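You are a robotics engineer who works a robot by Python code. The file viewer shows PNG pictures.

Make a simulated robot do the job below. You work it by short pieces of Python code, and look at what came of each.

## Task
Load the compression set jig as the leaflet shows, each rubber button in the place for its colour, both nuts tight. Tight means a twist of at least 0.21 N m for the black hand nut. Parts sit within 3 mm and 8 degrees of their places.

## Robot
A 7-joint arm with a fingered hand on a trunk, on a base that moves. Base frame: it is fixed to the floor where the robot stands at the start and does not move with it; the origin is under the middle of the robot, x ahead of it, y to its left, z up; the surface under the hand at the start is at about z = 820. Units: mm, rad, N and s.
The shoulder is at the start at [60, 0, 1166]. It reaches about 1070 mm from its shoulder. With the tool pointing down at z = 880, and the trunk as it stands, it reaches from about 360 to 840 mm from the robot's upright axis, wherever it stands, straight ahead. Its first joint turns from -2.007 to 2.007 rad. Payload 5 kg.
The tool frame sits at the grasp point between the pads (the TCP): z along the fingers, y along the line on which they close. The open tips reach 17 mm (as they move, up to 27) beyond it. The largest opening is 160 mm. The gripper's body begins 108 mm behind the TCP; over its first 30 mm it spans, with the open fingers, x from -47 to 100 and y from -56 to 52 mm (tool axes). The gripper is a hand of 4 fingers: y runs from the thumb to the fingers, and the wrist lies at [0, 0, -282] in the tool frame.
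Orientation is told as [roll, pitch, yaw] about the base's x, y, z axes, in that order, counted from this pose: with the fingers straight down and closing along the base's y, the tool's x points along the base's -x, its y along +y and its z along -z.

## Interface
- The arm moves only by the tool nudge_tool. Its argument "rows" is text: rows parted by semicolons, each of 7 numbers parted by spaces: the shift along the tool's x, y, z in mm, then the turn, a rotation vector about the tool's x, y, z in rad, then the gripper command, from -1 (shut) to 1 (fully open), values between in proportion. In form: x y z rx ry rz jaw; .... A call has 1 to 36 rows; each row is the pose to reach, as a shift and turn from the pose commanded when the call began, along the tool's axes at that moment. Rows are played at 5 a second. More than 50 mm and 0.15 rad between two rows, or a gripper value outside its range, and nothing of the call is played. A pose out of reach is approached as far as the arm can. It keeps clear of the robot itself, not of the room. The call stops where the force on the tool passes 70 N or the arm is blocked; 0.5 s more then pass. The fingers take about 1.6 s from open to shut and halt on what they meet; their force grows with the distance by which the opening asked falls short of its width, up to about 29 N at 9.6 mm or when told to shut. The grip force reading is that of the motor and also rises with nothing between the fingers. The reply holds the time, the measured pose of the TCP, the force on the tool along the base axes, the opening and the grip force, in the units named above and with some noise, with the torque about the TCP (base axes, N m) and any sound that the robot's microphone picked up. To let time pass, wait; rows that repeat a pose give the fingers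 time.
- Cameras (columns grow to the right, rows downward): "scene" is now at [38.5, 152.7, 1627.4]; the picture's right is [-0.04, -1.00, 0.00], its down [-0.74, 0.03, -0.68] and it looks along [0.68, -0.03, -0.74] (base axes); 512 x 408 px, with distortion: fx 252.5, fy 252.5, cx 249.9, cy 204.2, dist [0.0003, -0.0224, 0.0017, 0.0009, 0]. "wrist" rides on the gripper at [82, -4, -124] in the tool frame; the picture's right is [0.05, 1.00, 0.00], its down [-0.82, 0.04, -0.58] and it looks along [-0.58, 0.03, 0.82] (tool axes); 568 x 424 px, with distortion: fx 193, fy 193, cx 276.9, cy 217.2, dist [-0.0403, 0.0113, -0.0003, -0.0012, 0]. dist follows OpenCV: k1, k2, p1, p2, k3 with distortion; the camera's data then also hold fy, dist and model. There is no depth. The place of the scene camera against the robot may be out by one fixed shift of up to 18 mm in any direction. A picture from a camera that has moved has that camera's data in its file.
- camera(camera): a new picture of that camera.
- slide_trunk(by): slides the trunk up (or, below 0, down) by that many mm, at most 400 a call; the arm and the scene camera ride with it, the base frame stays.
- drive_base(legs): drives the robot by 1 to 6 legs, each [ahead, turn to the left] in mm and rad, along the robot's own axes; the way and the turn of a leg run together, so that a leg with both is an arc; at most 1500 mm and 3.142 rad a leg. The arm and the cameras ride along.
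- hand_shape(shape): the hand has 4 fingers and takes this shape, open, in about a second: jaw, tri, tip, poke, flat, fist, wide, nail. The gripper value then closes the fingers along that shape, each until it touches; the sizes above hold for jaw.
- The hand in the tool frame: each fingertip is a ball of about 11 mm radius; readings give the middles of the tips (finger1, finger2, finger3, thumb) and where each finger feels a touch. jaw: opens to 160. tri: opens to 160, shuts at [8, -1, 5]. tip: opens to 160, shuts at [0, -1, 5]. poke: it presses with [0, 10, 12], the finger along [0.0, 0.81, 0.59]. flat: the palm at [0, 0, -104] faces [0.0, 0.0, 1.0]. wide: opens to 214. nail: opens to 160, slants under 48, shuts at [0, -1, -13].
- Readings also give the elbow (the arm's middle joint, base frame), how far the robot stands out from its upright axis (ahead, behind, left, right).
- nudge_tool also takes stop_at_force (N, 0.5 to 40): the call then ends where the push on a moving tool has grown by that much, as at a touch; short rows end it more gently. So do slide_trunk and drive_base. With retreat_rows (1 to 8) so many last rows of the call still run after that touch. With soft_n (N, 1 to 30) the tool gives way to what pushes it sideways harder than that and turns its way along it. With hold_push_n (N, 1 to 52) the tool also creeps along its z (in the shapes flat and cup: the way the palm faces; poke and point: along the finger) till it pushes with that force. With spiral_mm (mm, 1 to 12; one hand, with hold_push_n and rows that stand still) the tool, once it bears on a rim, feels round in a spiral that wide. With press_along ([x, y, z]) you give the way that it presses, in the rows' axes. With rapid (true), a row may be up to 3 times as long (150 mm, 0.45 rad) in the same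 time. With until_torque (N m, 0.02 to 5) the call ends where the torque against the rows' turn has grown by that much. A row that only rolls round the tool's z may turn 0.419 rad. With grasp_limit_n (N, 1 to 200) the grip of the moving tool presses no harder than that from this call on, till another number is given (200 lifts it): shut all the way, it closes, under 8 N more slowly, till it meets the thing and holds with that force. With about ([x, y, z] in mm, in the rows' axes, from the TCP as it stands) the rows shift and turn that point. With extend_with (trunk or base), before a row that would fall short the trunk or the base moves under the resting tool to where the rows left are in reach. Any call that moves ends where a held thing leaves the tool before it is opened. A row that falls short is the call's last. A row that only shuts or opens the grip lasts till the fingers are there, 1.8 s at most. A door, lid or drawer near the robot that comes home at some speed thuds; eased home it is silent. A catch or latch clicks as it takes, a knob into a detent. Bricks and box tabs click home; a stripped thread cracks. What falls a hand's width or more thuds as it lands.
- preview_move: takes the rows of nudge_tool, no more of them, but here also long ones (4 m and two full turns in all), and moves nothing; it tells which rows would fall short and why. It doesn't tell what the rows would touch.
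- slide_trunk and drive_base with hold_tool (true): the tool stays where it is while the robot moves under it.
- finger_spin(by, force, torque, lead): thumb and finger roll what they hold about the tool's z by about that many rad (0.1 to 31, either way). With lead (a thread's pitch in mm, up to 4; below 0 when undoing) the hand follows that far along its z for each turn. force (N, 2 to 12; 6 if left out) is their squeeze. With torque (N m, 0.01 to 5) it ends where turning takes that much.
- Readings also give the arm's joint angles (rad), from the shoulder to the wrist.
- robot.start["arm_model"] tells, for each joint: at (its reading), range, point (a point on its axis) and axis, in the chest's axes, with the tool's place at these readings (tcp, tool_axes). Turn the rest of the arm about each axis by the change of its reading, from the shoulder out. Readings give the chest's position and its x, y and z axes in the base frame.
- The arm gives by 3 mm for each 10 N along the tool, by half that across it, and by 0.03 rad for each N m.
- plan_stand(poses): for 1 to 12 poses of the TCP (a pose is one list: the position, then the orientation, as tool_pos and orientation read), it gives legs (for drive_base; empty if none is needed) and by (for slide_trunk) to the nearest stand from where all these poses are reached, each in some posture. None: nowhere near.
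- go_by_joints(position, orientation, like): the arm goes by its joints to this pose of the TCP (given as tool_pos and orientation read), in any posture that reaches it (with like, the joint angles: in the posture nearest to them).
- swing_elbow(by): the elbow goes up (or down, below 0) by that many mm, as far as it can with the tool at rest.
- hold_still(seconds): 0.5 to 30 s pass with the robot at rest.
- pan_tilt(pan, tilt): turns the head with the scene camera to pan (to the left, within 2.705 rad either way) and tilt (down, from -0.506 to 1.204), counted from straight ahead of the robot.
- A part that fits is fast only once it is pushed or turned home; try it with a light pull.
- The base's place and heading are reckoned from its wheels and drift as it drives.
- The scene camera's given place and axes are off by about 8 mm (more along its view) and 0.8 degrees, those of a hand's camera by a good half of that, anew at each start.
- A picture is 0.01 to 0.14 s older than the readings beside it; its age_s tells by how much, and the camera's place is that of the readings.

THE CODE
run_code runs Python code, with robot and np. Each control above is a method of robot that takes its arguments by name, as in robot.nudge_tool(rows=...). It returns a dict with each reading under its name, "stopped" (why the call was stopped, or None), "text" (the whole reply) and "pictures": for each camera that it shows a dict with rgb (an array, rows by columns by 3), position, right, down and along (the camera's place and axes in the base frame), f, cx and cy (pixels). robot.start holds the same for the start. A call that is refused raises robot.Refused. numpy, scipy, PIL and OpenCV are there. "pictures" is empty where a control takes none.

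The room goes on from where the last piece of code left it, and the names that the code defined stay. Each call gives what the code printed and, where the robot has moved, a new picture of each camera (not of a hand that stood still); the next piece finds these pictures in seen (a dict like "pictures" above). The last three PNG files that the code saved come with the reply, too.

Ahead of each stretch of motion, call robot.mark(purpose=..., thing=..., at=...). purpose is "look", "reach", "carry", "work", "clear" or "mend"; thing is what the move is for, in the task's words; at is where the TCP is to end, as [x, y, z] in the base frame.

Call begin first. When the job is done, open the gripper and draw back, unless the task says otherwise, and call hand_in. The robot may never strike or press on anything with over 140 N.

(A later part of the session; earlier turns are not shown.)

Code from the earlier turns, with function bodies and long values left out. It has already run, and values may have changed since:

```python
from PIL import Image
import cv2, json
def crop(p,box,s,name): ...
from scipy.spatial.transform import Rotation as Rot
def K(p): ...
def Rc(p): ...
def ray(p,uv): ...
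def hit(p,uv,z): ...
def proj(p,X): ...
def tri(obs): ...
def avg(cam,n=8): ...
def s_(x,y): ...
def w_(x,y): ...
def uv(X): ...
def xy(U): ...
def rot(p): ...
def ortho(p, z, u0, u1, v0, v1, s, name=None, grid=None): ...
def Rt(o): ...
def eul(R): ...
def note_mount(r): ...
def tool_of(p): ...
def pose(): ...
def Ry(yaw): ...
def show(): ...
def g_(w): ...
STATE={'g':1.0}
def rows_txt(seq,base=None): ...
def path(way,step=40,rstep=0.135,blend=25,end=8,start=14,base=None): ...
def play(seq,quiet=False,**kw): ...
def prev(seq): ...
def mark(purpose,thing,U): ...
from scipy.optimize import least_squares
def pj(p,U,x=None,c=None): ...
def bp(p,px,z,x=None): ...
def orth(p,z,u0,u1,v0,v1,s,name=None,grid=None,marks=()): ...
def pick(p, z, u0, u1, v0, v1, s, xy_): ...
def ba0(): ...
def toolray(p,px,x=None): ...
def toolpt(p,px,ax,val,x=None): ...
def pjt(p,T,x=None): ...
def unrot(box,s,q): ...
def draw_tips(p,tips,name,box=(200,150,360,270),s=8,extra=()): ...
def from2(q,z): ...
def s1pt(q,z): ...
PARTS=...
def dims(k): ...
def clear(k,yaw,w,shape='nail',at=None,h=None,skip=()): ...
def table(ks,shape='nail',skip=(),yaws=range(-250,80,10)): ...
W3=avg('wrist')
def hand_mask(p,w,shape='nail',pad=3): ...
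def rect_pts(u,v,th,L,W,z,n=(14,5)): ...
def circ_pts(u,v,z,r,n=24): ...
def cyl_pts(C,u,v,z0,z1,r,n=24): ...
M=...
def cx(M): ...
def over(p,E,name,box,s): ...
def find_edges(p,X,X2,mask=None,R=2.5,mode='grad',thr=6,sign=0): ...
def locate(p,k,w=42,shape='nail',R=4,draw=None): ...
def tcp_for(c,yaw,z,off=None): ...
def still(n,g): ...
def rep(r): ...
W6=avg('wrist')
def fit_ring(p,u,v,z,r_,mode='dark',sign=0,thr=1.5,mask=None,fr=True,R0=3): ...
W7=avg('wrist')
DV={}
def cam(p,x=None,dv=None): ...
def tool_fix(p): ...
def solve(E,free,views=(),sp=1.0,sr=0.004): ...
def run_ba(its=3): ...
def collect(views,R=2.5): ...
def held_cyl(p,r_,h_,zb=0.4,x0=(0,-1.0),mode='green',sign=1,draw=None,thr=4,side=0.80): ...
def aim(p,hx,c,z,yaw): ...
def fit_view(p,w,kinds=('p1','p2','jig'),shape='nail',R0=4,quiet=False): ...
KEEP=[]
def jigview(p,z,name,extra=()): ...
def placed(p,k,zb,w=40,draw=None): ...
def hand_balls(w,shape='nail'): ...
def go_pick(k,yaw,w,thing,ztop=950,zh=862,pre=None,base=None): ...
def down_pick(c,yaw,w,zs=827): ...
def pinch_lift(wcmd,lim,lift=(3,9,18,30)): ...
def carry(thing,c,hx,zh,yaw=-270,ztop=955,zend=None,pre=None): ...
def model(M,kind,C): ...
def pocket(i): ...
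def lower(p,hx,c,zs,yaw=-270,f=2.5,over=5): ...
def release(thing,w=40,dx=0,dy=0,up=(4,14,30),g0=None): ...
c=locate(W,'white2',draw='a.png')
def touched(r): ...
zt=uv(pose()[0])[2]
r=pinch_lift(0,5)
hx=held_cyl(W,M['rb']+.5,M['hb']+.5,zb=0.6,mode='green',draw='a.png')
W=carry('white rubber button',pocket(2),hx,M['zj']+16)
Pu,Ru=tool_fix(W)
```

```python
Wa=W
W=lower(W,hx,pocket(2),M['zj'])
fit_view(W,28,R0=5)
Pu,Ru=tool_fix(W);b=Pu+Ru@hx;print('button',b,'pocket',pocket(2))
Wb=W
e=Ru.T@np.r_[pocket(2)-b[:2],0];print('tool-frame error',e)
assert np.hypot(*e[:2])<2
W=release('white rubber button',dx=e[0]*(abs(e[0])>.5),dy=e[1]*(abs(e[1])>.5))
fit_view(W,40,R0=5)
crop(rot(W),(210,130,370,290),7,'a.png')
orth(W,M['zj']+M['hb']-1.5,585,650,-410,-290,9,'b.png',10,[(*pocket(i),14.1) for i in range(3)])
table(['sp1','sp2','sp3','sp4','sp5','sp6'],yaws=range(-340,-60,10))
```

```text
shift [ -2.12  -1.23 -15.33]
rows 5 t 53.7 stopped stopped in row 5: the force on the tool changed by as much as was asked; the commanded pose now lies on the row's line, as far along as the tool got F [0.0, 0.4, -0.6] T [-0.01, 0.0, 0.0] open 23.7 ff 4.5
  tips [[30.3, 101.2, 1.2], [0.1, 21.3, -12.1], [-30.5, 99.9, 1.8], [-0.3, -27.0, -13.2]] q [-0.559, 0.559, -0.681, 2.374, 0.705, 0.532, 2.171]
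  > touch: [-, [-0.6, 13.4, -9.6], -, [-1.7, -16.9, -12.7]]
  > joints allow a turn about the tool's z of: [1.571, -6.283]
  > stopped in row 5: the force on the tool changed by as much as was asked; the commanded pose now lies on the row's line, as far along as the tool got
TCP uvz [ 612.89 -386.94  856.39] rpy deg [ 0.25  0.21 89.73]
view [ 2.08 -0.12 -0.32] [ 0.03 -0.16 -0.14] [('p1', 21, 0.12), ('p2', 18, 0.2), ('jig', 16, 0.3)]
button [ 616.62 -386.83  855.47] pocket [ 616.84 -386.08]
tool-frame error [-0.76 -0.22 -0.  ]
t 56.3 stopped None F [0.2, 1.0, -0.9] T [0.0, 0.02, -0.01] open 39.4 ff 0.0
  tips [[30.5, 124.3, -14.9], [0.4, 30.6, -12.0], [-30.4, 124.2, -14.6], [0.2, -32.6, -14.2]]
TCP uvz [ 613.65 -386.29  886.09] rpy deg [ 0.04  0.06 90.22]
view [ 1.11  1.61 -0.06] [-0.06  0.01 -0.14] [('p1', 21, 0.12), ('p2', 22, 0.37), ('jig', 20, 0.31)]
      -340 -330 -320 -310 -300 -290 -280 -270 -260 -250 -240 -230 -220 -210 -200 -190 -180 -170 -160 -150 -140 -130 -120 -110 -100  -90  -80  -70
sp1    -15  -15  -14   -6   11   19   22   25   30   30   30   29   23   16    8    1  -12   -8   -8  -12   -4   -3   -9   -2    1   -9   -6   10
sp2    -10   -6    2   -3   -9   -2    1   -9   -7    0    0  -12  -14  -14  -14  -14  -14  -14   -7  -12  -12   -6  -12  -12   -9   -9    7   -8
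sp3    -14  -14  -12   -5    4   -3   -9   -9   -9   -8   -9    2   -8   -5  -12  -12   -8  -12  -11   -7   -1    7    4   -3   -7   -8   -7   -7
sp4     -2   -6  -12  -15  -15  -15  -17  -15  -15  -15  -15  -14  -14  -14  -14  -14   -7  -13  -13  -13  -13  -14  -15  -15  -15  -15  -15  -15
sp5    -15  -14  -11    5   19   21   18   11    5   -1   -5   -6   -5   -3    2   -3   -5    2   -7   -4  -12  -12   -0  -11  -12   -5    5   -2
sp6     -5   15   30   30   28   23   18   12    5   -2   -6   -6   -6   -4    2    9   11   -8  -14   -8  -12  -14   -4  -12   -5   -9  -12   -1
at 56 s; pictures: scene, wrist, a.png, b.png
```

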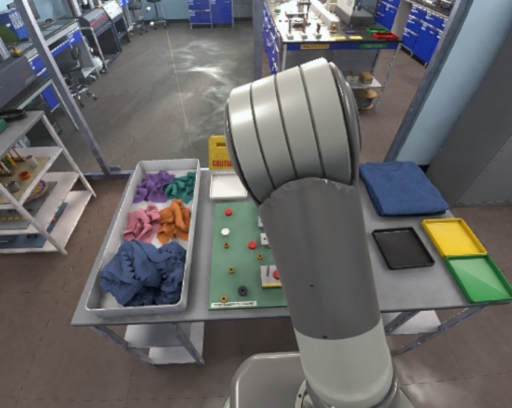

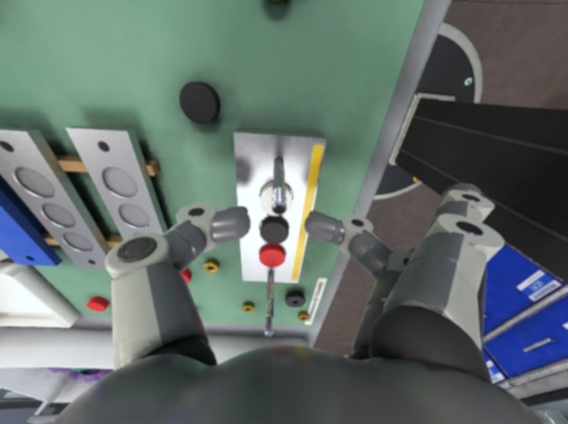

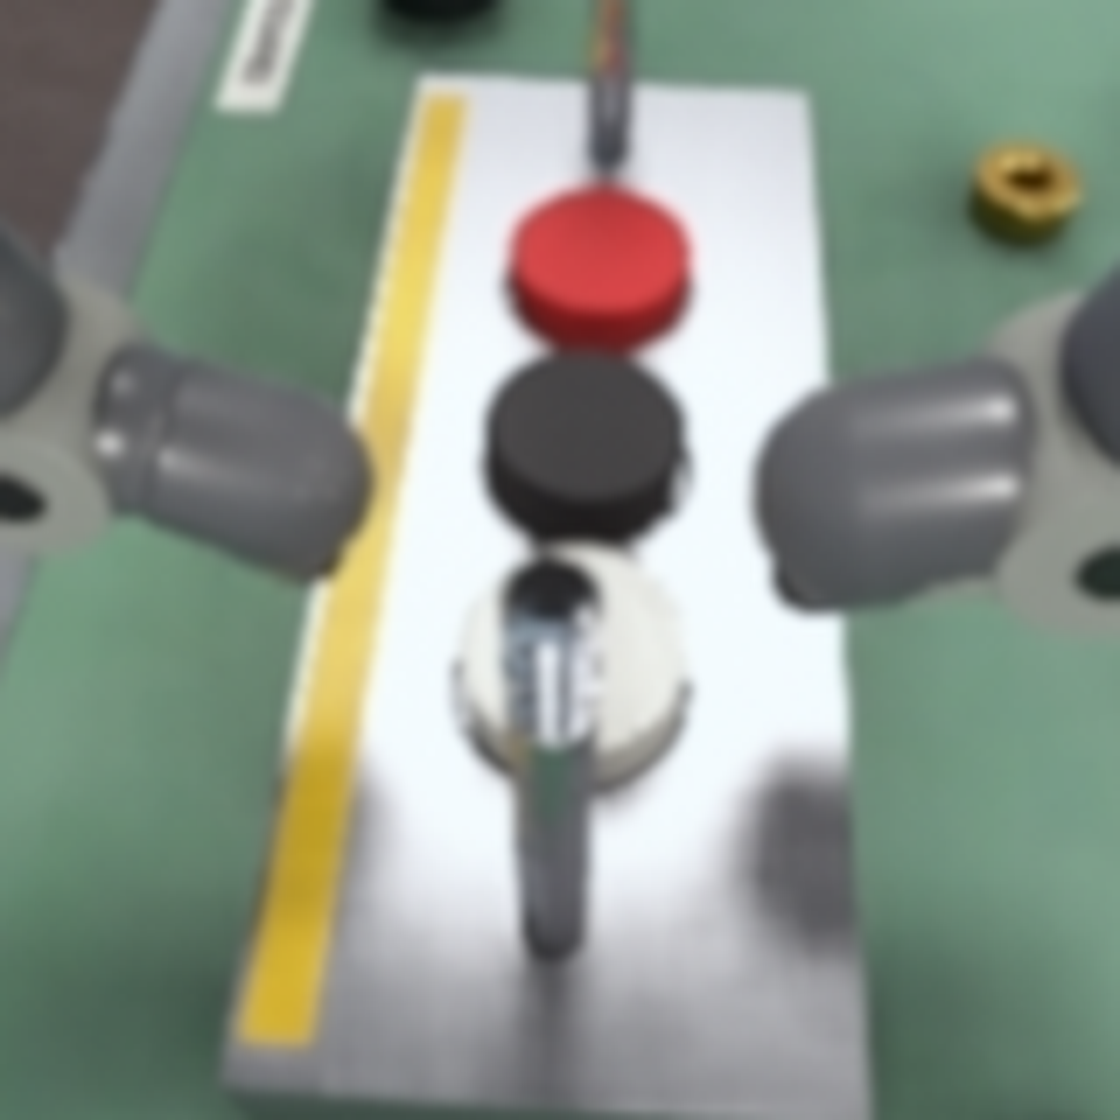

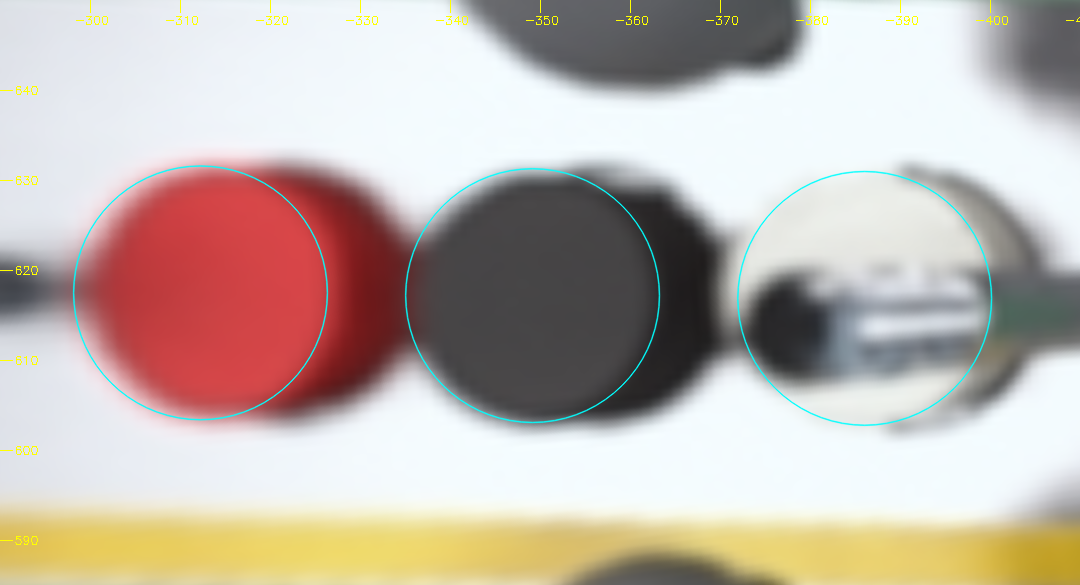

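```python
JV=[];
for p in [W3,W6,W7]+KEEP:
    if id(p) in DV and not any(p is q for q in JV): JV.append(p)
def stud(i): d=(70.2,-70.2)[i]; return np.array([M['ju']+d*M['jt'],M['jv']-.1+d])
tiles=[]
for p in JV:
    row=[]
    for i in(0,1):
        c=pj(p,[*stud(i),929])[0]; s=6;h=20
        A=np.array([[1/s,0,c[0]-h],[0,1/s,c[1]-h]])
        im=cv2.warpAffine(p['rgb'],A,(2*h*s,2*h*s),flags=cv2.INTER_CUBIC|cv2.WARP_INVERSE_MAP)
        for q in pj(p,circ_pts(*stud(i),929,3.3,16)[0]): cv2.circle(im,(int((q[0]-c[0]+h)*s),int((q[1]-c[1]+h)*s)),1,(0,255,255),-1)
        row.append(im)
    tiles.append(np.vstack(row))
print(len(tiles))
Image.fromarray(np.hstack(tiles[:6])).save('a.png');Image.fromarray(np.hstack(tiles[6:])).save('b.png')
```

```text
11
at 56 s; pictures: a.png, b.png
```

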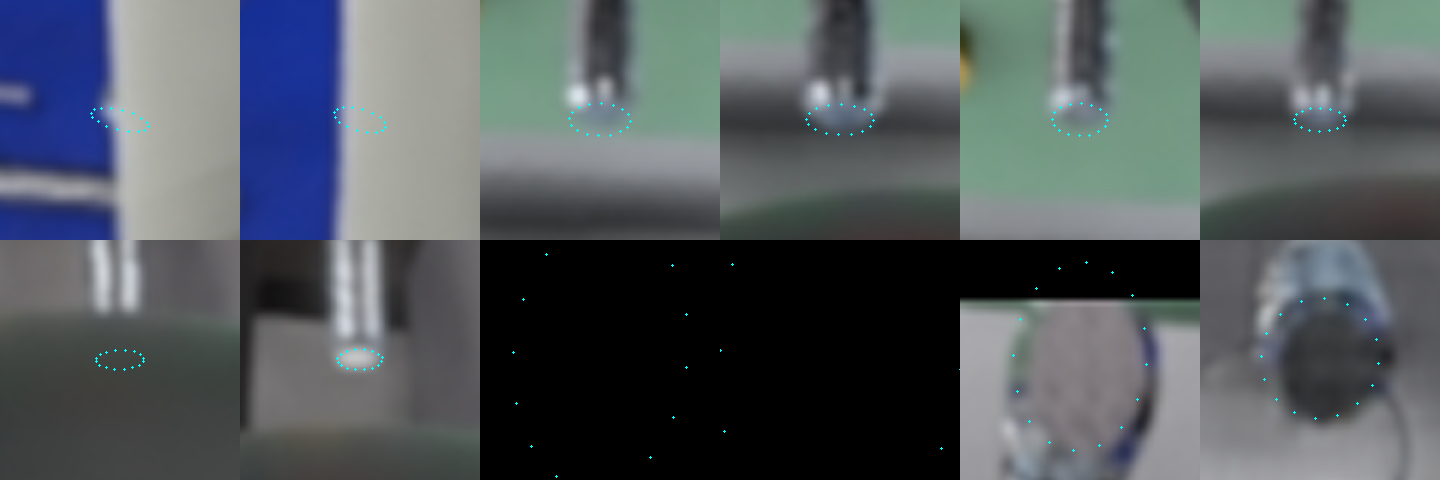

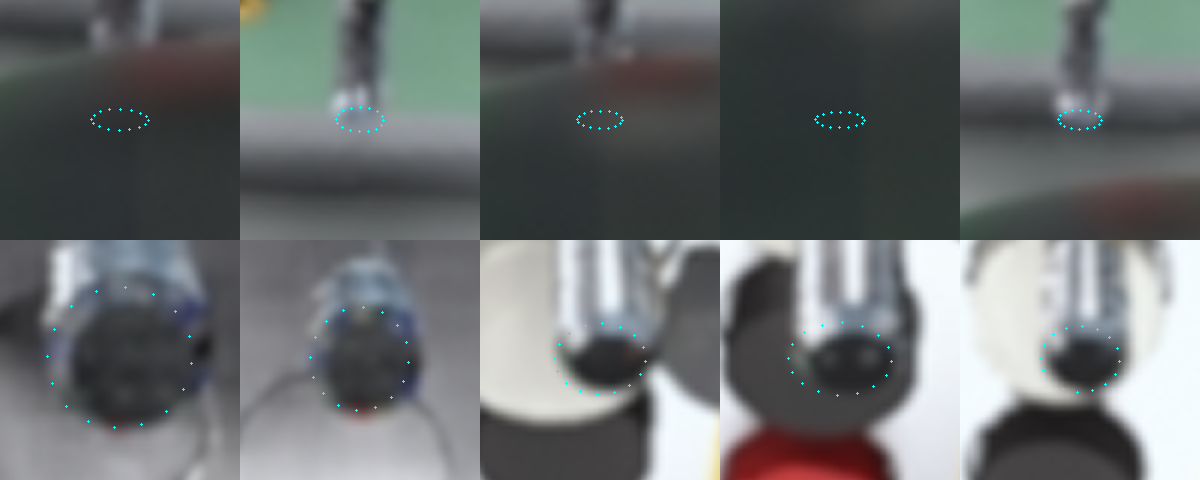

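```python
pk={1:{4:(131,132),5:(130,128),6:(131,127),7:(129,125),8:(126,121),9:(130,122),10:(127,121),1:(119,117)},0:{2:(122,113),3:(123,114),4:(123,112),7:(120,112),10:(121,113)}}
obs={i:[(JV[j],pj(JV[j],[*stud(i),929])[0]+np.array(q)/6-20) for j,q in pk[i].items()] for i in pk}
s=least_squares(lambda X:np.concatenate([pj(p,X)[0]-q for p,q in obs[1]]),[*stud(1),929]);print(s.x,stud(1),s.fun);TIPR=s.x
s=least_squares(lambda X:np.concatenate([pj(p,[*X,TIPR[2]])[0]-q for p,q in obs[0]]),stud(0));print(s.x,stud(0),s.fun)
W=go_pick('sp6',-275,33,'brass spacer',zh=858)
M['sp6u'],M['sp6v']=PARTS['sp6'];M['sp5u'],M['sp5v']=PARTS['sp5']
c=locate(W,'sp6',33,draw='a.png');locate(W,'sp5',33)
```

```text
[ 615.98 -418.86  928.72] [ 616.57 -419.23] [-0.08  0.16 -0.05 -0.36  0.15 -0.12 -0.13  0.03  0.25  0.13 -0.2  -0.16 -0.06  0.2  -0.38  0.42]
[ 617.55 -279.95] [ 617.73 -278.83] [ 0.04 -0.16 -0.12 -0.36 -0.18  0.07  0.27  0.32  0.07  0.31]
rows 10 t 58.7 stopped None F [-0.2, -1.0, 0.0] T [-0.02, -0.01, -0.03] open 32.2 ff 0.0
  tips [[29.4, 121.9, -12.6], [0.8, 25.3, -11.7], [-30.4, 124.2, -14.6], [-0.3, -29.1, -14.0]] q [-0.115, 0.606, -0.719, 2.304, 0.705, 0.599, 1.773]
  > joints allow a turn about the tool's z of: [2.269, -6.283]
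TCP uvz [ 583.14 -559.46  858.08] rpy deg [ 0.02  0.14 84.79]
sp6 at 583.3 -560.3 was [585.3, -560] n 14 rms 0.88
no edges
at 59 s; pictures: scene, wrist, a.png
```

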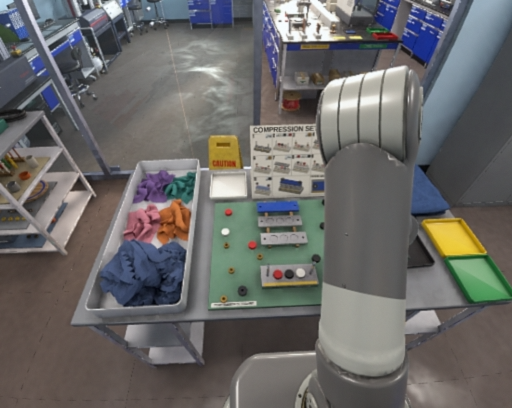

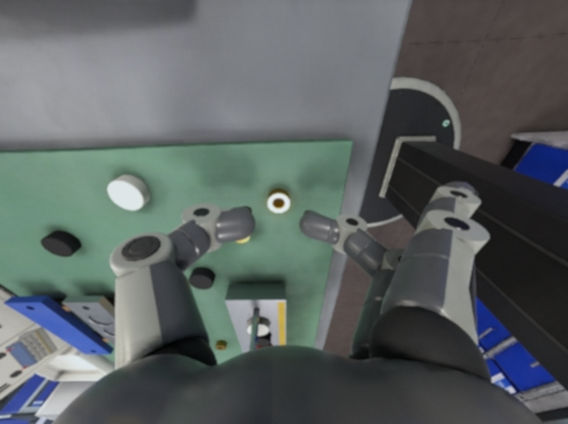

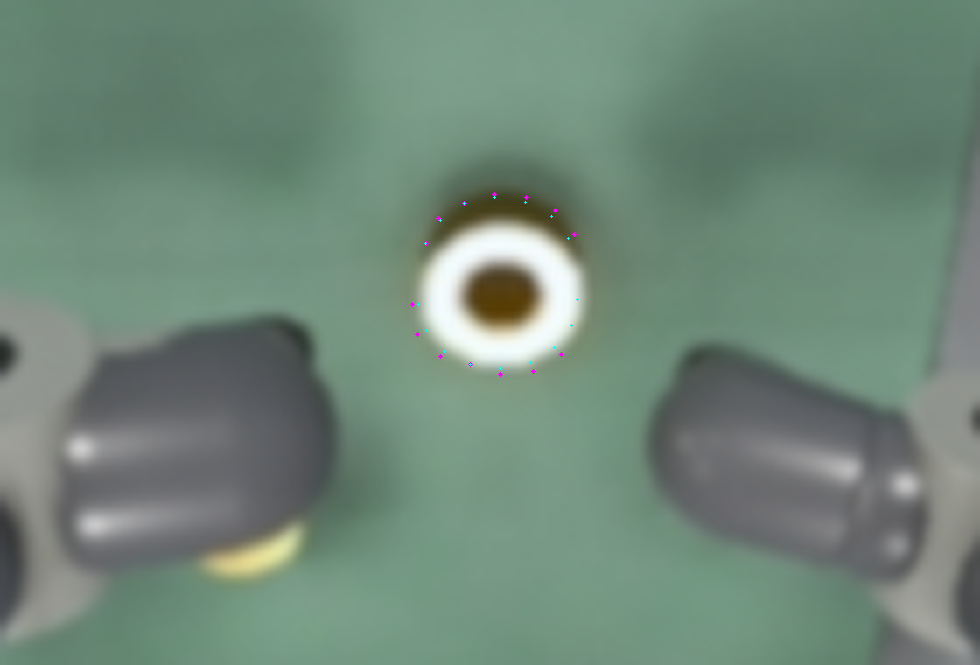

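```python
zt=M['zm']+M['hs']
o=fit_ring(W,*c,zt,10.2,'lum',-1,5);i_=fit_ring(W,*c,zt,4.7,'lum',1,5,R0=2);print(o,i_)
c=(o[0][:2]+i_[0][:2])/2
r=down_pick(c,-275,33)
assert r['stopped'] and uv(pose()[0])[2]<834.5
Wd=avg('wrist');KEEP.append(Wd)
r=rep(robot.nudge_tool(rows=still(1,-1),grasp_limit_n=5,hold_push_n=3));STATE['g']=-1
We=avg('wrist');KEEP.append(We)
def two(a,b,name,box=(225,165,355,245),s=8):
    Image.fromarray(np.vstack([cv2.resize(rot(p)[box[1]:box[3],box[0]:box[2]],None,fx=s,fy=s,interpolation=cv2.INTER_CUBIC) for p in(a,b)])).save(name)
two(Wd,We,'a.png')
```

```text
(array([ 582.63, -560.99,   10.01]), 36, 0.15) (array([ 582.73, -561.19,    4.67]), 36, 0.08)
rows 7 t 60.6 stopped stopped in row 7: the force on the tool changed by as much as was asked; the commanded pose now lies on the row's line, as far along as the tool got F [0.0, -0.8, 0.1] T [-0.02, 0.02, -0.01] open 33.0 ff 0.1
  tips [[29.4, 121.9, -12.6], [0.8, 25.3, -11.7], [-30.4, 124.2, -14.6], [-0.3, -29.1, -14.0]] q [-0.045, 0.656, -0.639, 2.299, 0.81, 0.538, 1.707]
  > touch: [-, [-2.0, 19.8, -1.3], -, -]
  > joints allow a turn about the tool's z of: [1.745, -6.283]
  > stopped in row 7: the force on the tool changed by as much as was asked; the commanded pose now lies on the row's line, as far along as the tool got
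TCP uvz [ 581.65 -560.77  831.35] rpy deg [ 0.01  0.16 84.85]
t 62.3 stopped None F [0.1, 0.1, 2.0] T [0.01, -0.01, -0.01] open 15.5 ff 5.1
  tips [[29.6, 113.1, -5.3], [0.5, 15.8, -12.3], [-30.8, 113.2, -5.2], [-0.2, -22.5, -14.4]]
  > touch: [-, [1.0, 9.5, -10.8], -, [-1.9, -14.2, -10.1]]
TCP uvz [ 581.92 -560.85  830.83] rpy deg [-0.07  0.17 84.85]
at 62 s; pictures: scene, wrist, a.png
```

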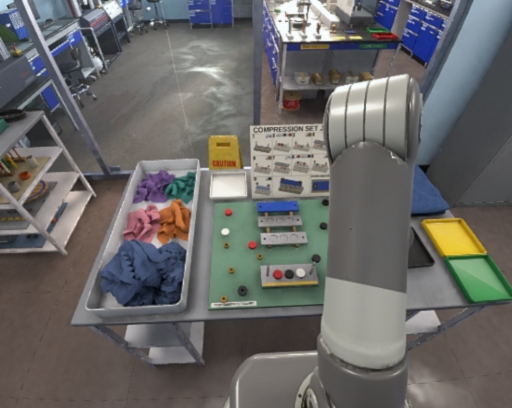

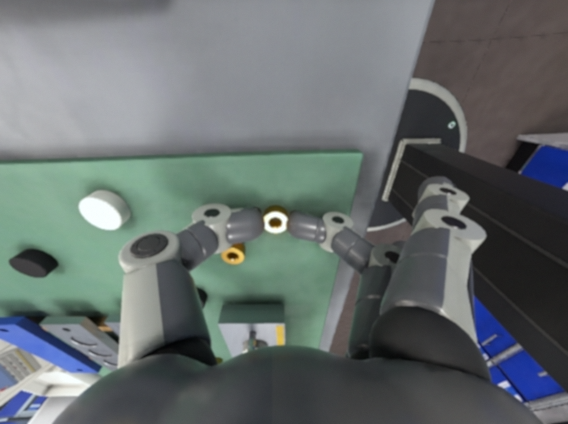

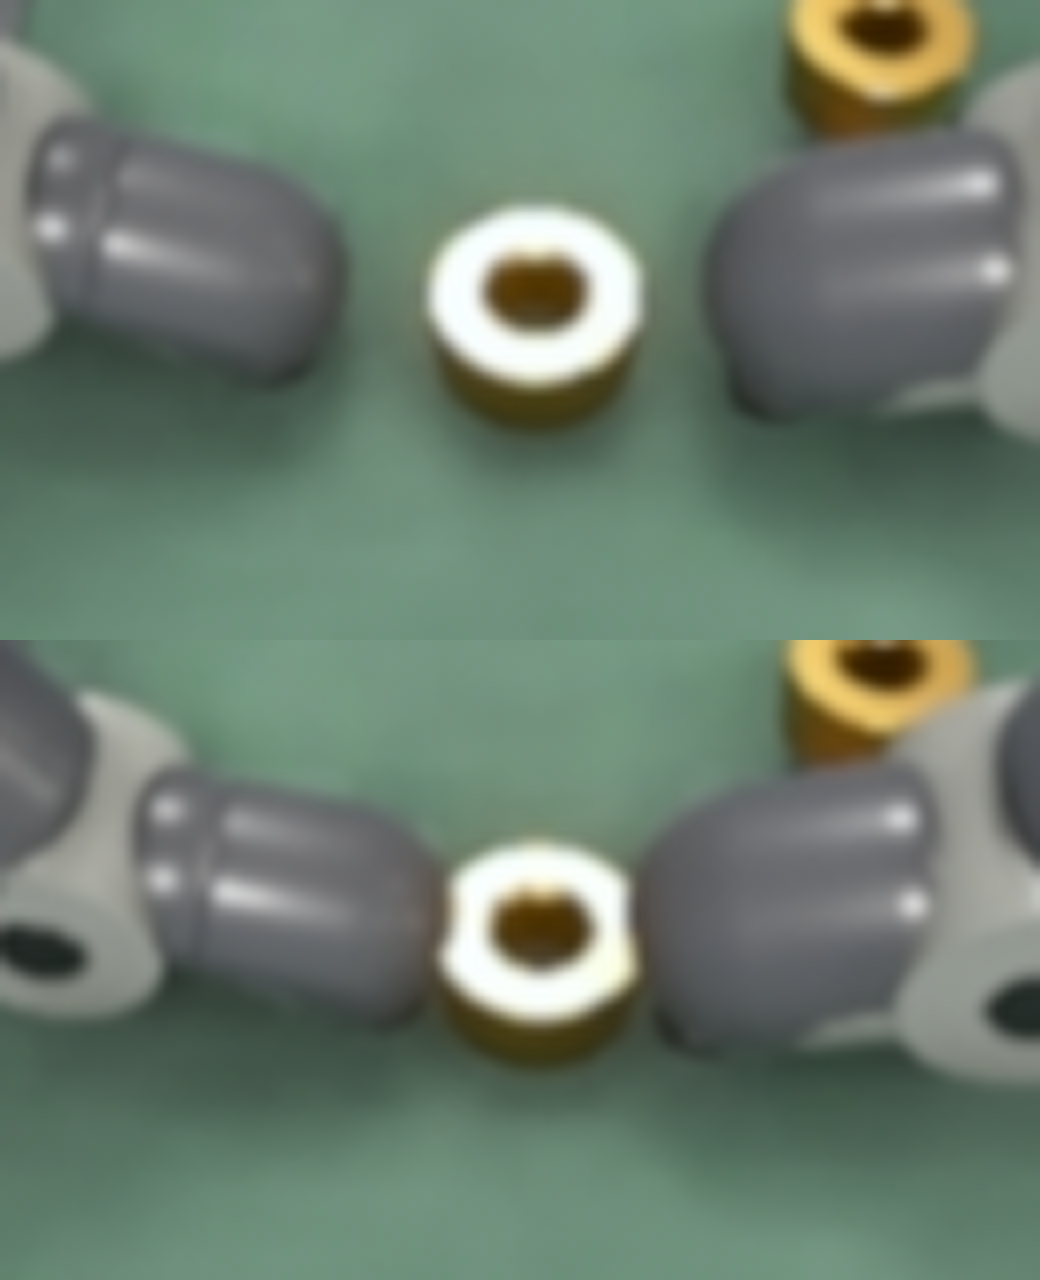

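```python
mark('carry','brass spacer',(616,-419,856))
r=rep(robot.nudge_tool(rows='; '.join('0 0 %.1f 0 0 0 -1'%-d for d in(4,12,20,32))))
W=avg('wrist');KEEP.append(W)
two(We,W,'a.png')
def held_ring(p,zt,ri=4.7,x0=(0,-1.8),sign=1):
    Pu,Ru=tool_fix(p);x=np.array([*x0,ri],float)
    def pts(x):
        X,N,T=circ_pts(x[0],x[1],zt,x[2],32);return X@Ru.T+Pu,N@Ru.T,T@Ru.T
    for it in range(4):
        X,N,T=pts(x);e=find_edges(p,X,(X+N,X+T),None,3 if it<2 else 1.5,'lum',4,sign)
        if len(e)<8: print('no edges');return None
        i=np.array([a[0] for a in e]);q=np.array([a[1] for a in e]);n=np.array([a[2] for a in e])
        s=least_squares(lambda y:((pj(p,pts(y)[0][i])-q)*n).sum(1)/.3,x,loss='soft_l1');x=s.x
    print('ring in tool',x,len(i),'rms %.2f'%(np.sqrt((s.fun**2).mean())*.3));return np.array([x[0],x[1],zt])
held_ring(We,-9.3);hr=held_ring(W,-9.3)
hx=held_cyl(W,9.9,9.0,zb=-0.3,mode='green',side=.6,draw='b.png')
```

```text
t 63.6 stopped None F [0.0, 0.9, -0.4] T [-0.01, 0.06, 0.01] open 11.1 ff 5.3
  tips [[30.5, 105.5, 0.1], [-0.7, 15.3, -12.3], [-29.5, 100.1, 2.6], [0.7, -20.8, -13.6]]
  > touch: [-, [0.7, 6.9, -3.0], -, [-1.4, -12.3, -1.7]]
TCP uvz [ 581.97 -560.52  862.68] rpy deg [-0.17  0.13 84.75]
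ring in tool [ 0.99 -2.24  4.67] 32 rms 0.28
ring in tool [ 1.23 -4.95  5.64] 23 rms 0.56
held at tool [ 3.5   1.86 -0.3 ] n 7 rms 0.89 mean 0.31
at 64 s; pictures: scene, wrist, a.png, b.png
```

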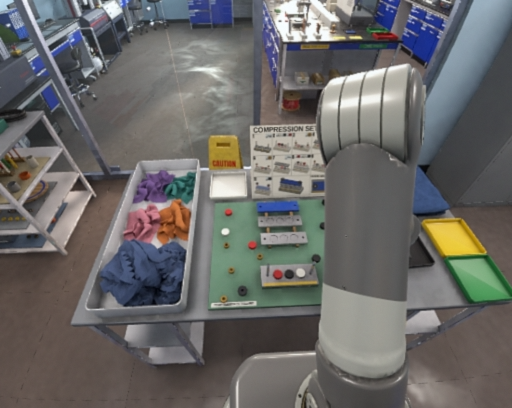

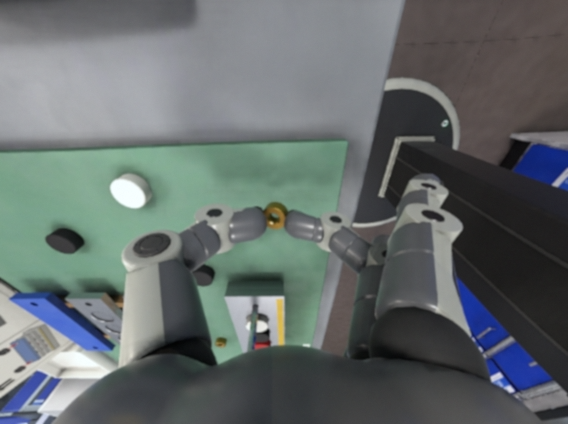

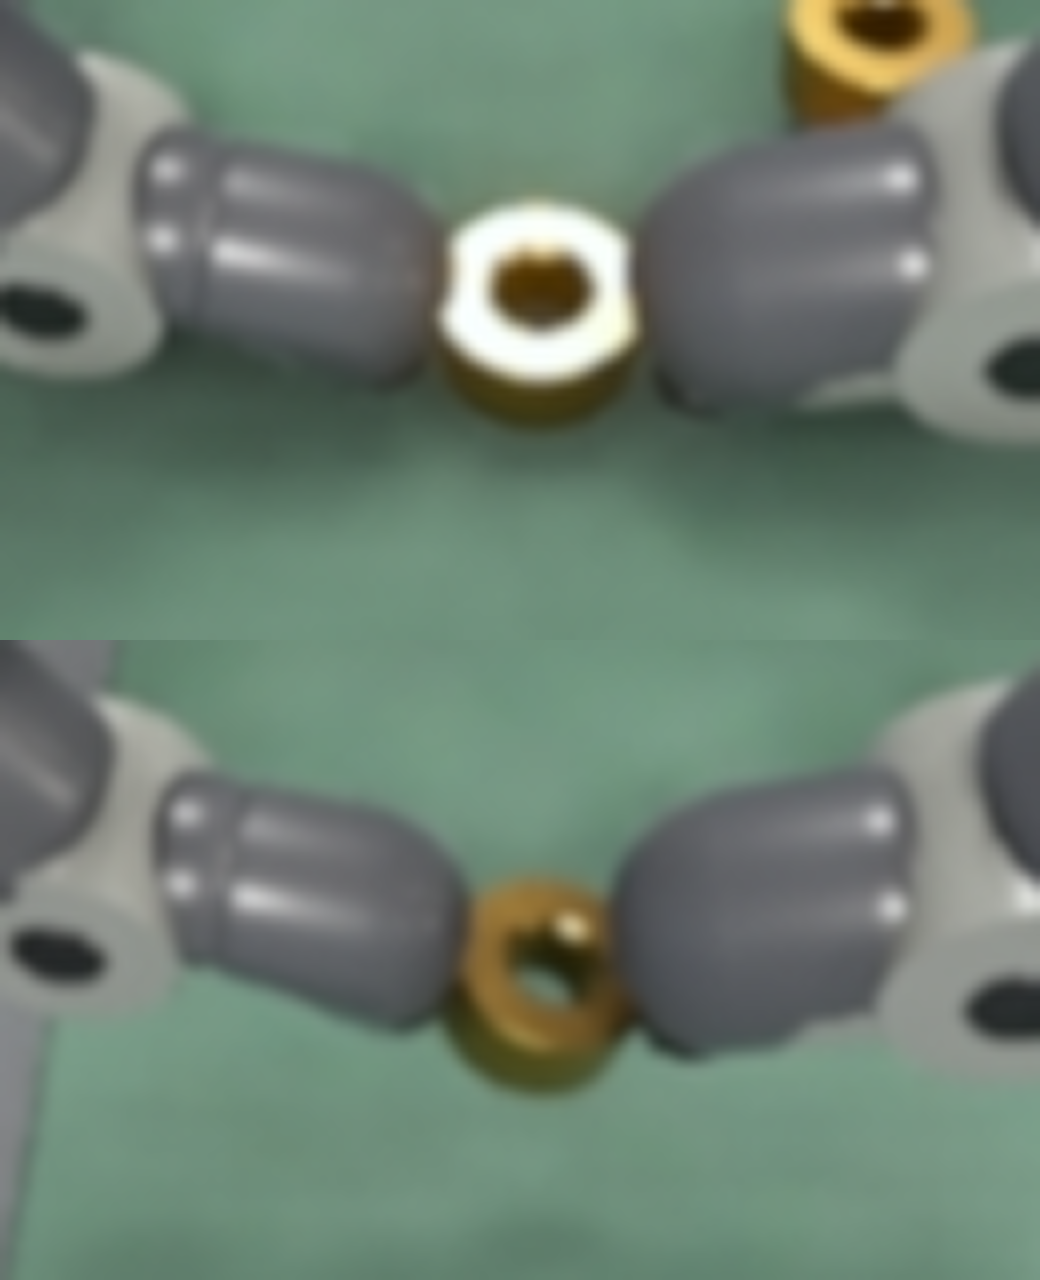

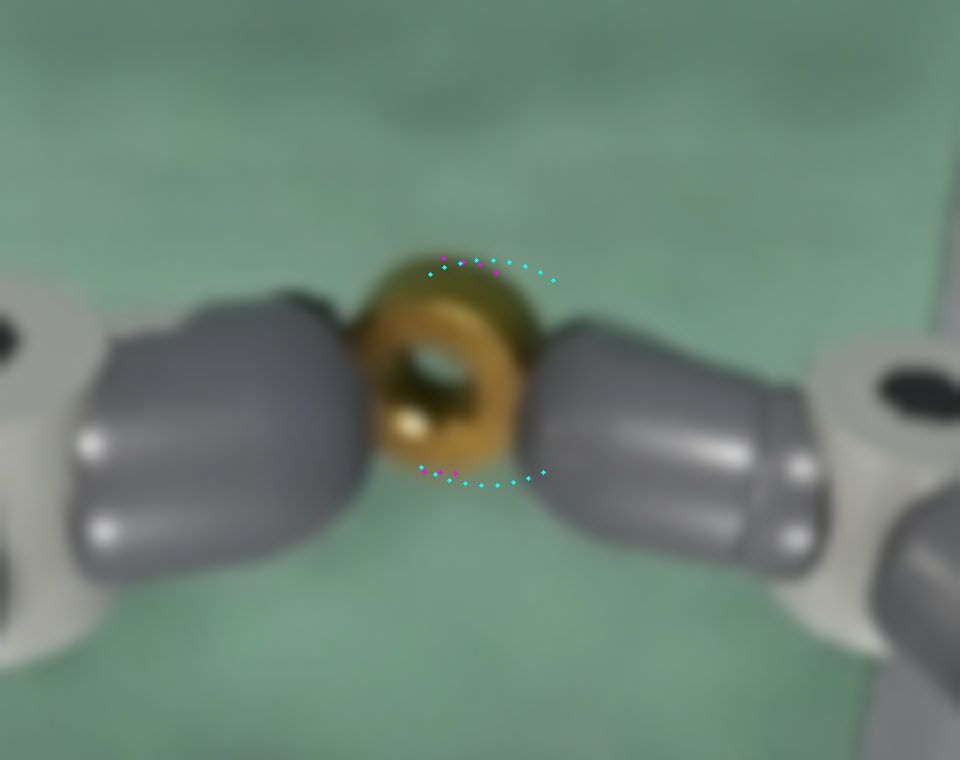

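```python
Wsp=W
RS,RI,HS=9.8,4.8,9.0
def ring_frame(x):
    Q=Rot.from_rotvec([x[3],x[4],0]).as_matrix(); return np.array(x[:3]),Q   # bottom centre, axes (tool z is down)
def ring_curves(x,R_=None,ri=None,h=None,n=120):
    R_=R_ or RS;ri=ri or RI;h=h or HS
    c,Q=ring_frame(x);ph=np.arange(n)*2*np.pi/n;N=np.c_[np.cos(ph),np.sin(ph),0*ph]
    f=lambda r_,z:(r_*N+[0,0,z])@Q.T+c
    return {'to':f(R_,-h),'ti':f(ri,-h),'bo':f(R_,0),'bi':f(ri,0)}
def fit_manual(p,pts,box=(220,170),s=8,x0=(1,-2,2,0,0),zprior=(2.5,1.5),dims_=(None,None,None),name='a.png',xprior=None):
    px={k:np.array(v,float)/s+np.array(box)-.5+.5/s for k,v in pts.items()}
    def res(x):
        cv=ring_curves(x,*dims_,n=720);out=[]
        for k,q in px.items():
            Q=pjt(p,cv[k]);d=np.linalg.norm(q[:,None]-Q[None],axis=2);j=d.argmin(1);t=Q[(j+1)%720]-Q[j-1];t/=np.linalg.norm(t,axis=1)[:,None]
            e=q-Q[j];out.append((e[:,0]*t[:,1]-e[:,1]*t[:,0])/.4)
        return np.concatenate(out+[[(x[2]-zprior[0])/zprior[1]]])
    sol=least_squares(res,x0,diff_step=None,x_scale=[1,1,1,.05,.05]);x=sol.x
    print('bottom centre',x[:3],'tilt deg',np.degrees(x[3:]),'rms %.2f'%(np.sqrt((sol.fun**2).mean())*.4),'sd',np.sqrt(np.diag(np.linalg.inv(sol.jac.T@sol.jac)))*[1,1,1,57,57])
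    draw_ring(p,x,name,dims_);return x
def draw_ring(p,x,name,dims_=(None,None,None),box=(240,185,315,250),s=13):
    im=cv2.resize(p['rgb'][box[1]:box[3],box[0]:box[2]],None,fx=s,fy=s,interpolation=cv2.INTER_CUBIC)
    if x is not None:
        for k,c in ring_curves(x,*dims_,n=40).items():
            for a in pjt(p,c): cv2.circle(im,(int((a[0]-box[0]+.5)*s),int((a[1]-box[1]+.5)*s)),2,(0,255,255) if k[0]=='t' else (255,0,255),-1)
    Image.fromarray(im).save(name)
x=fit_manual(W,{'to':[(430,299),(390,308),(470,308),(505,340),(523,385),(510,435),(480,465),(440,473),(400,455)],'bo':[(445,254),(410,262),(380,288),(480,262),(515,290),(538,325)],'ti':[(425,341),(400,355),(390,385),(440,432),(470,415),(478,385),(462,355)],'bi':[(412,355),(425,372),(450,383),(470,382)]})
draw_ring(W,None,'b.png');draw_ring(We,[1.0,-2.2,-.3,0,0],'c.png')
```

```text
bottom centre [-1.07 -1.2   7.02] tilt deg [-13.84  -3.45] rms 0.46 sd [0.65 0.18 0.92 1.27 0.94]
at 64 s; pictures: a.png, b.png, c.png
```

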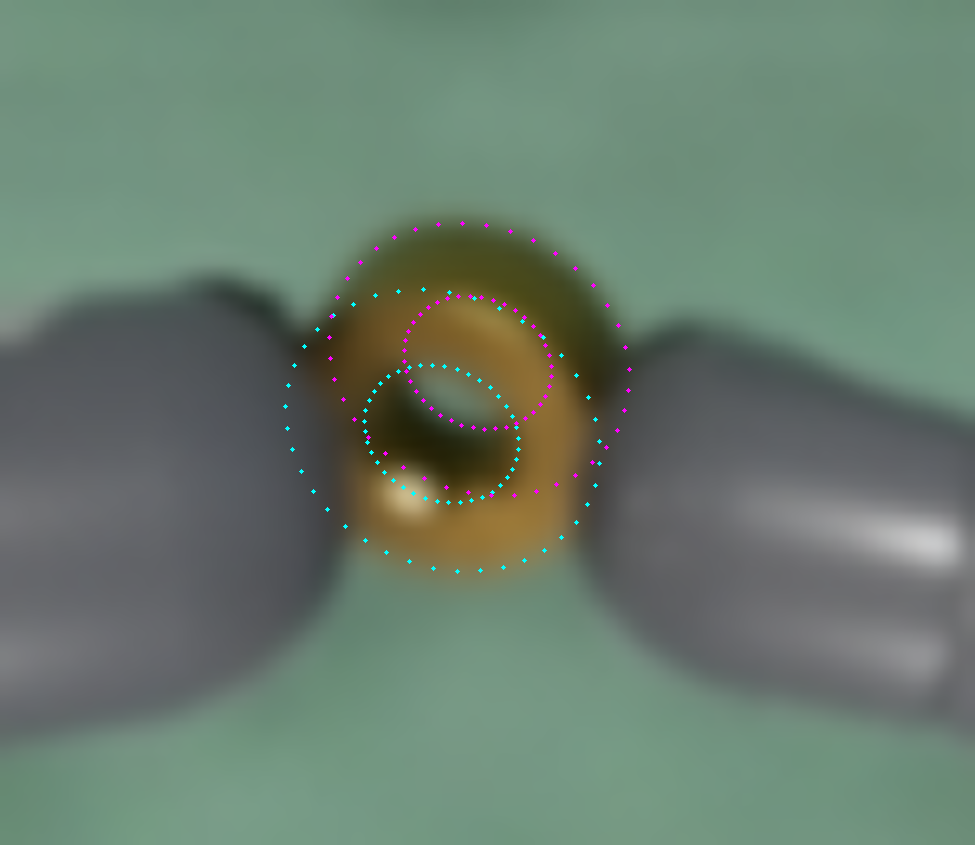

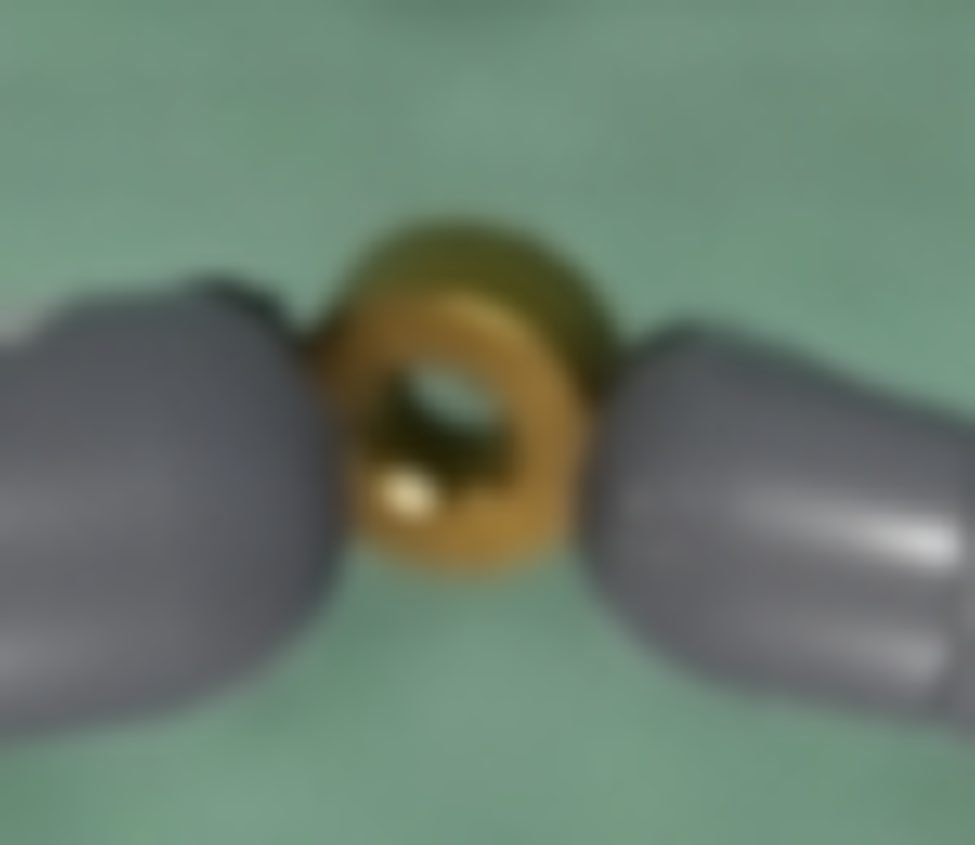

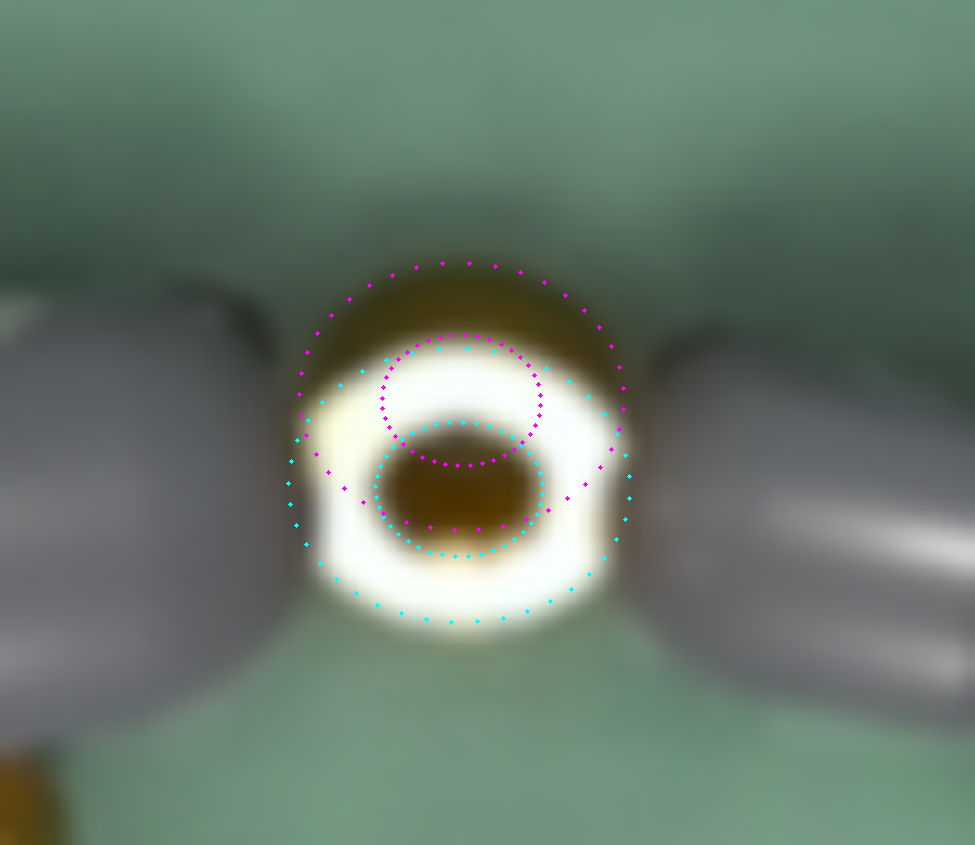

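```python
mark('mend','brass spacer',(582,-560.5,835))
rows='; '.join('0 0 %.1f 0 0 0 -1'%d for d in(5,10,15,20,23,25,27,29,31))
r=rep(robot.nudge_tool(rows=rows,stop_at_force=3.5))
W=avg('wrist');KEEP.append(W)
draw_ring(W,None,'a.png')
```

```text
t 65.7 stopped stopped in row 8: the force on the tool changed by as much as was asked; the commanded pose now lies on the row's line, as far along as the tool got F [0.3, -0.4, 0.1] T [-0.02, -0.01, 0.01] open 10.5 ff 4.8
  tips [[30.5, 105.5, 0.1], [0.3, 14.9, -11.0], [-29.5, 100.1, 2.6], [0.7, -20.8, -13.6]]
  > touch: [-, [0.0, 6.9, -3.0], -, [-0.4, -12.0, -3.3]]
TCP uvz [ 582.36 -561.25  838.51] rpy deg [-0.08  0.11 84.91]
at 66 s; pictures: scene, wrist, a.png
```

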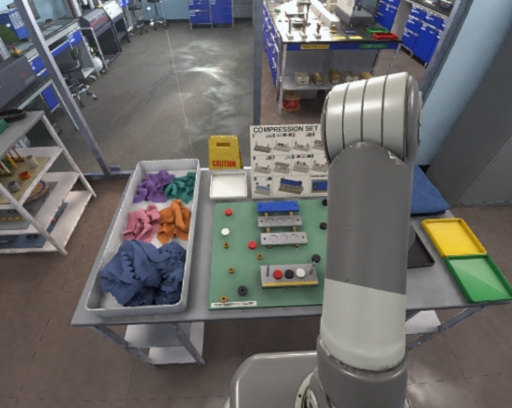

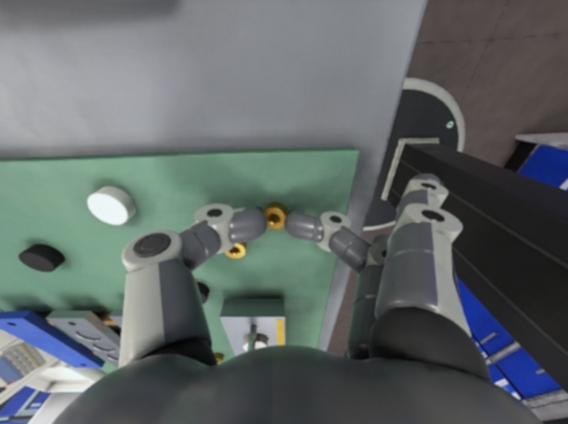

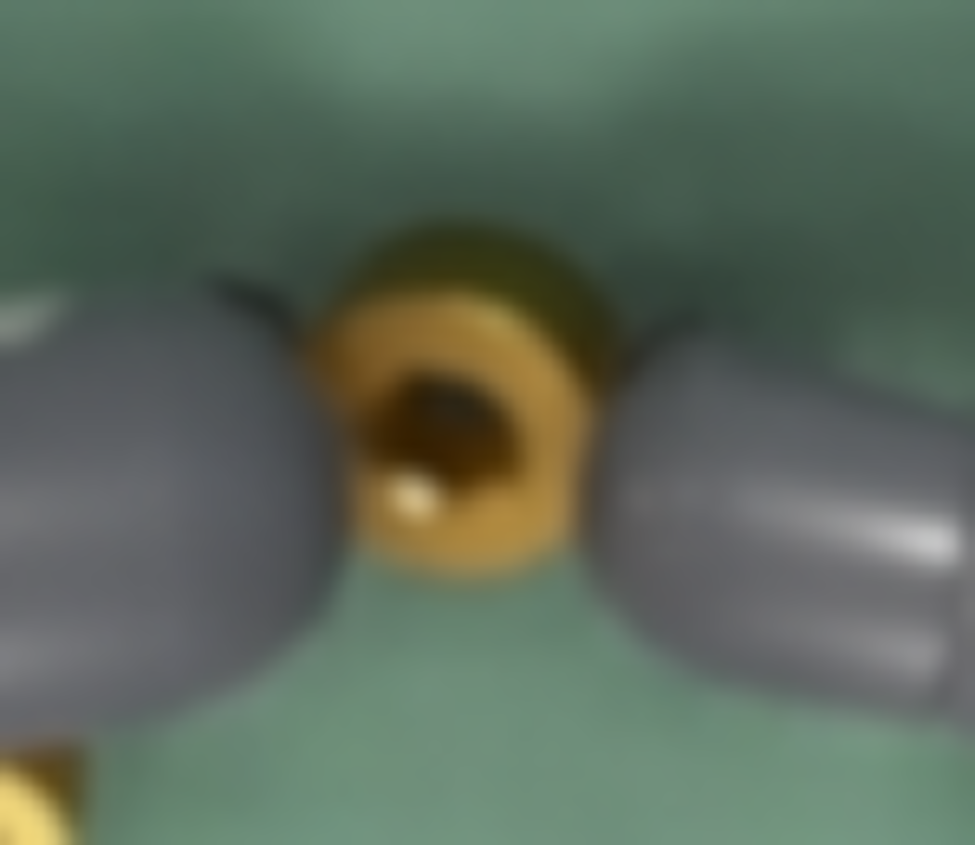

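```python
g=g_(19)
r=rep(robot.nudge_tool(rows='0 0 0 0 0 0 %.3f; 0 0 3.0 0 0 0 %.3f; 0 0 3.0 0 0 0 -1'%(g,g),grasp_limit_n=5))
W=avg('wrist');KEEP.append(W)
draw_ring(W,None,'a.png')
```

```text
t 67.8 stopped None F [-0.2, 0.1, 2.4] T [0.02, -0.01, -0.01] open 12.9 ff 4.8
  tips [[30.0, 109.3, -1.7], [-0.2, 15.5, -12.6], [-29.6, 114.2, -6.0], [0.1, -19.8, -13.6]]
  > touch: [-, [-0.7, 8.0, -6.7], -, [0.3, -11.4, -7.0]]
TCP uvz [ 582.85 -560.12  835.47] rpy deg [-0.11 -0.01 84.82]
at 68 s; pictures: scene, wrist, a.png
```

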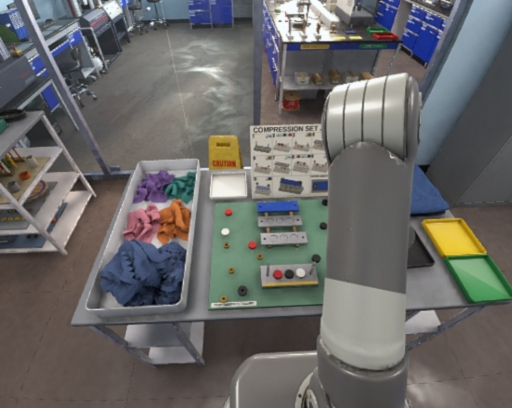

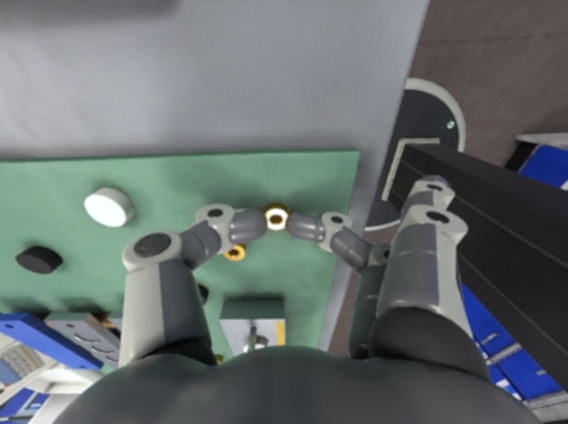

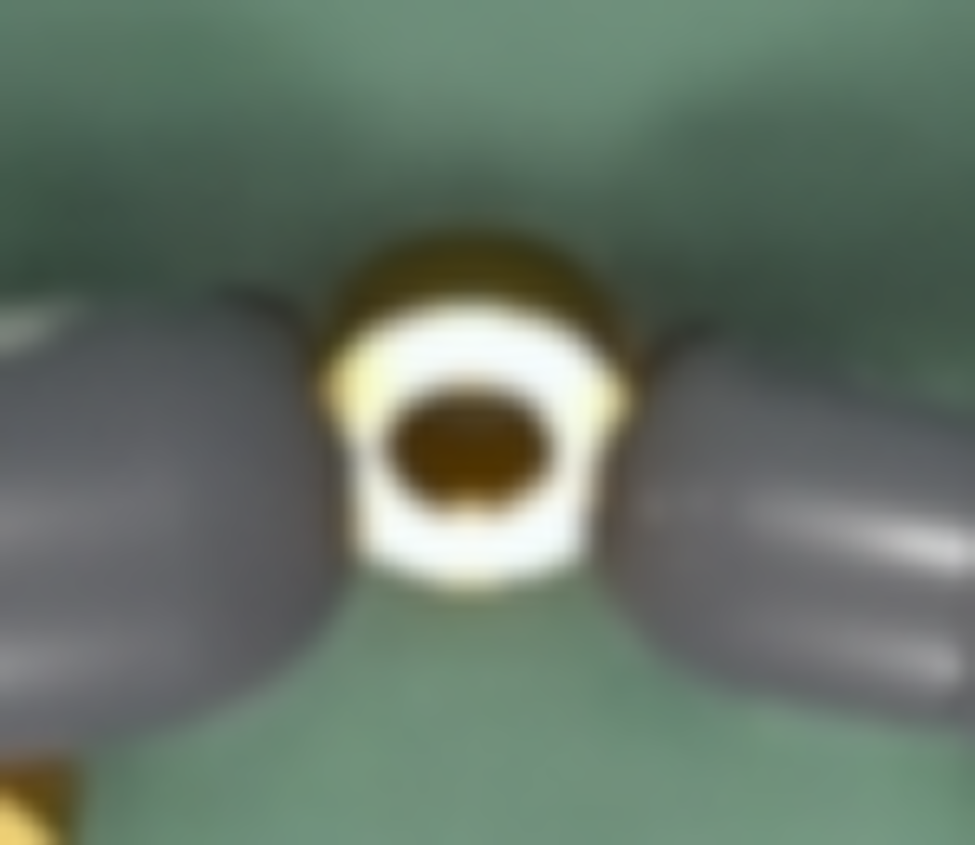

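```python
mark('carry','brass spacer',(616,-419,862))
r=rep(robot.nudge_tool(rows='; '.join('0 0 %.1f 0 0 0 -1'%-d for d in(.7,1.4,2.1,2.8,3.6,6,14,26))))
W=avg('wrist');KEEP.append(W)
draw_ring(W,[1,-1.8,5,0,0],'a.png');draw_ring(W,None,'b.png')
```

```text
t 70.0 stopped None F [0.4, -0.3, -0.6] T [0.01, -0.01, 0.02] open 11.5 ff 5.0
  tips [[31.1, 105.8, -0.8], [-0.2, 15.5, -12.6], [-29.7, 99.9, 1.5], [0.1, -19.8, -13.6]]
  > touch: [-, [0.8, 8.5, -2.6], -, [-0.6, -11.0, -2.7]]
TCP uvz [ 580.33 -560.01  859.1 ] rpy deg [-0.17  0.18 84.7 ]
at 70 s; pictures: scene, wrist, a.png, b.png
```

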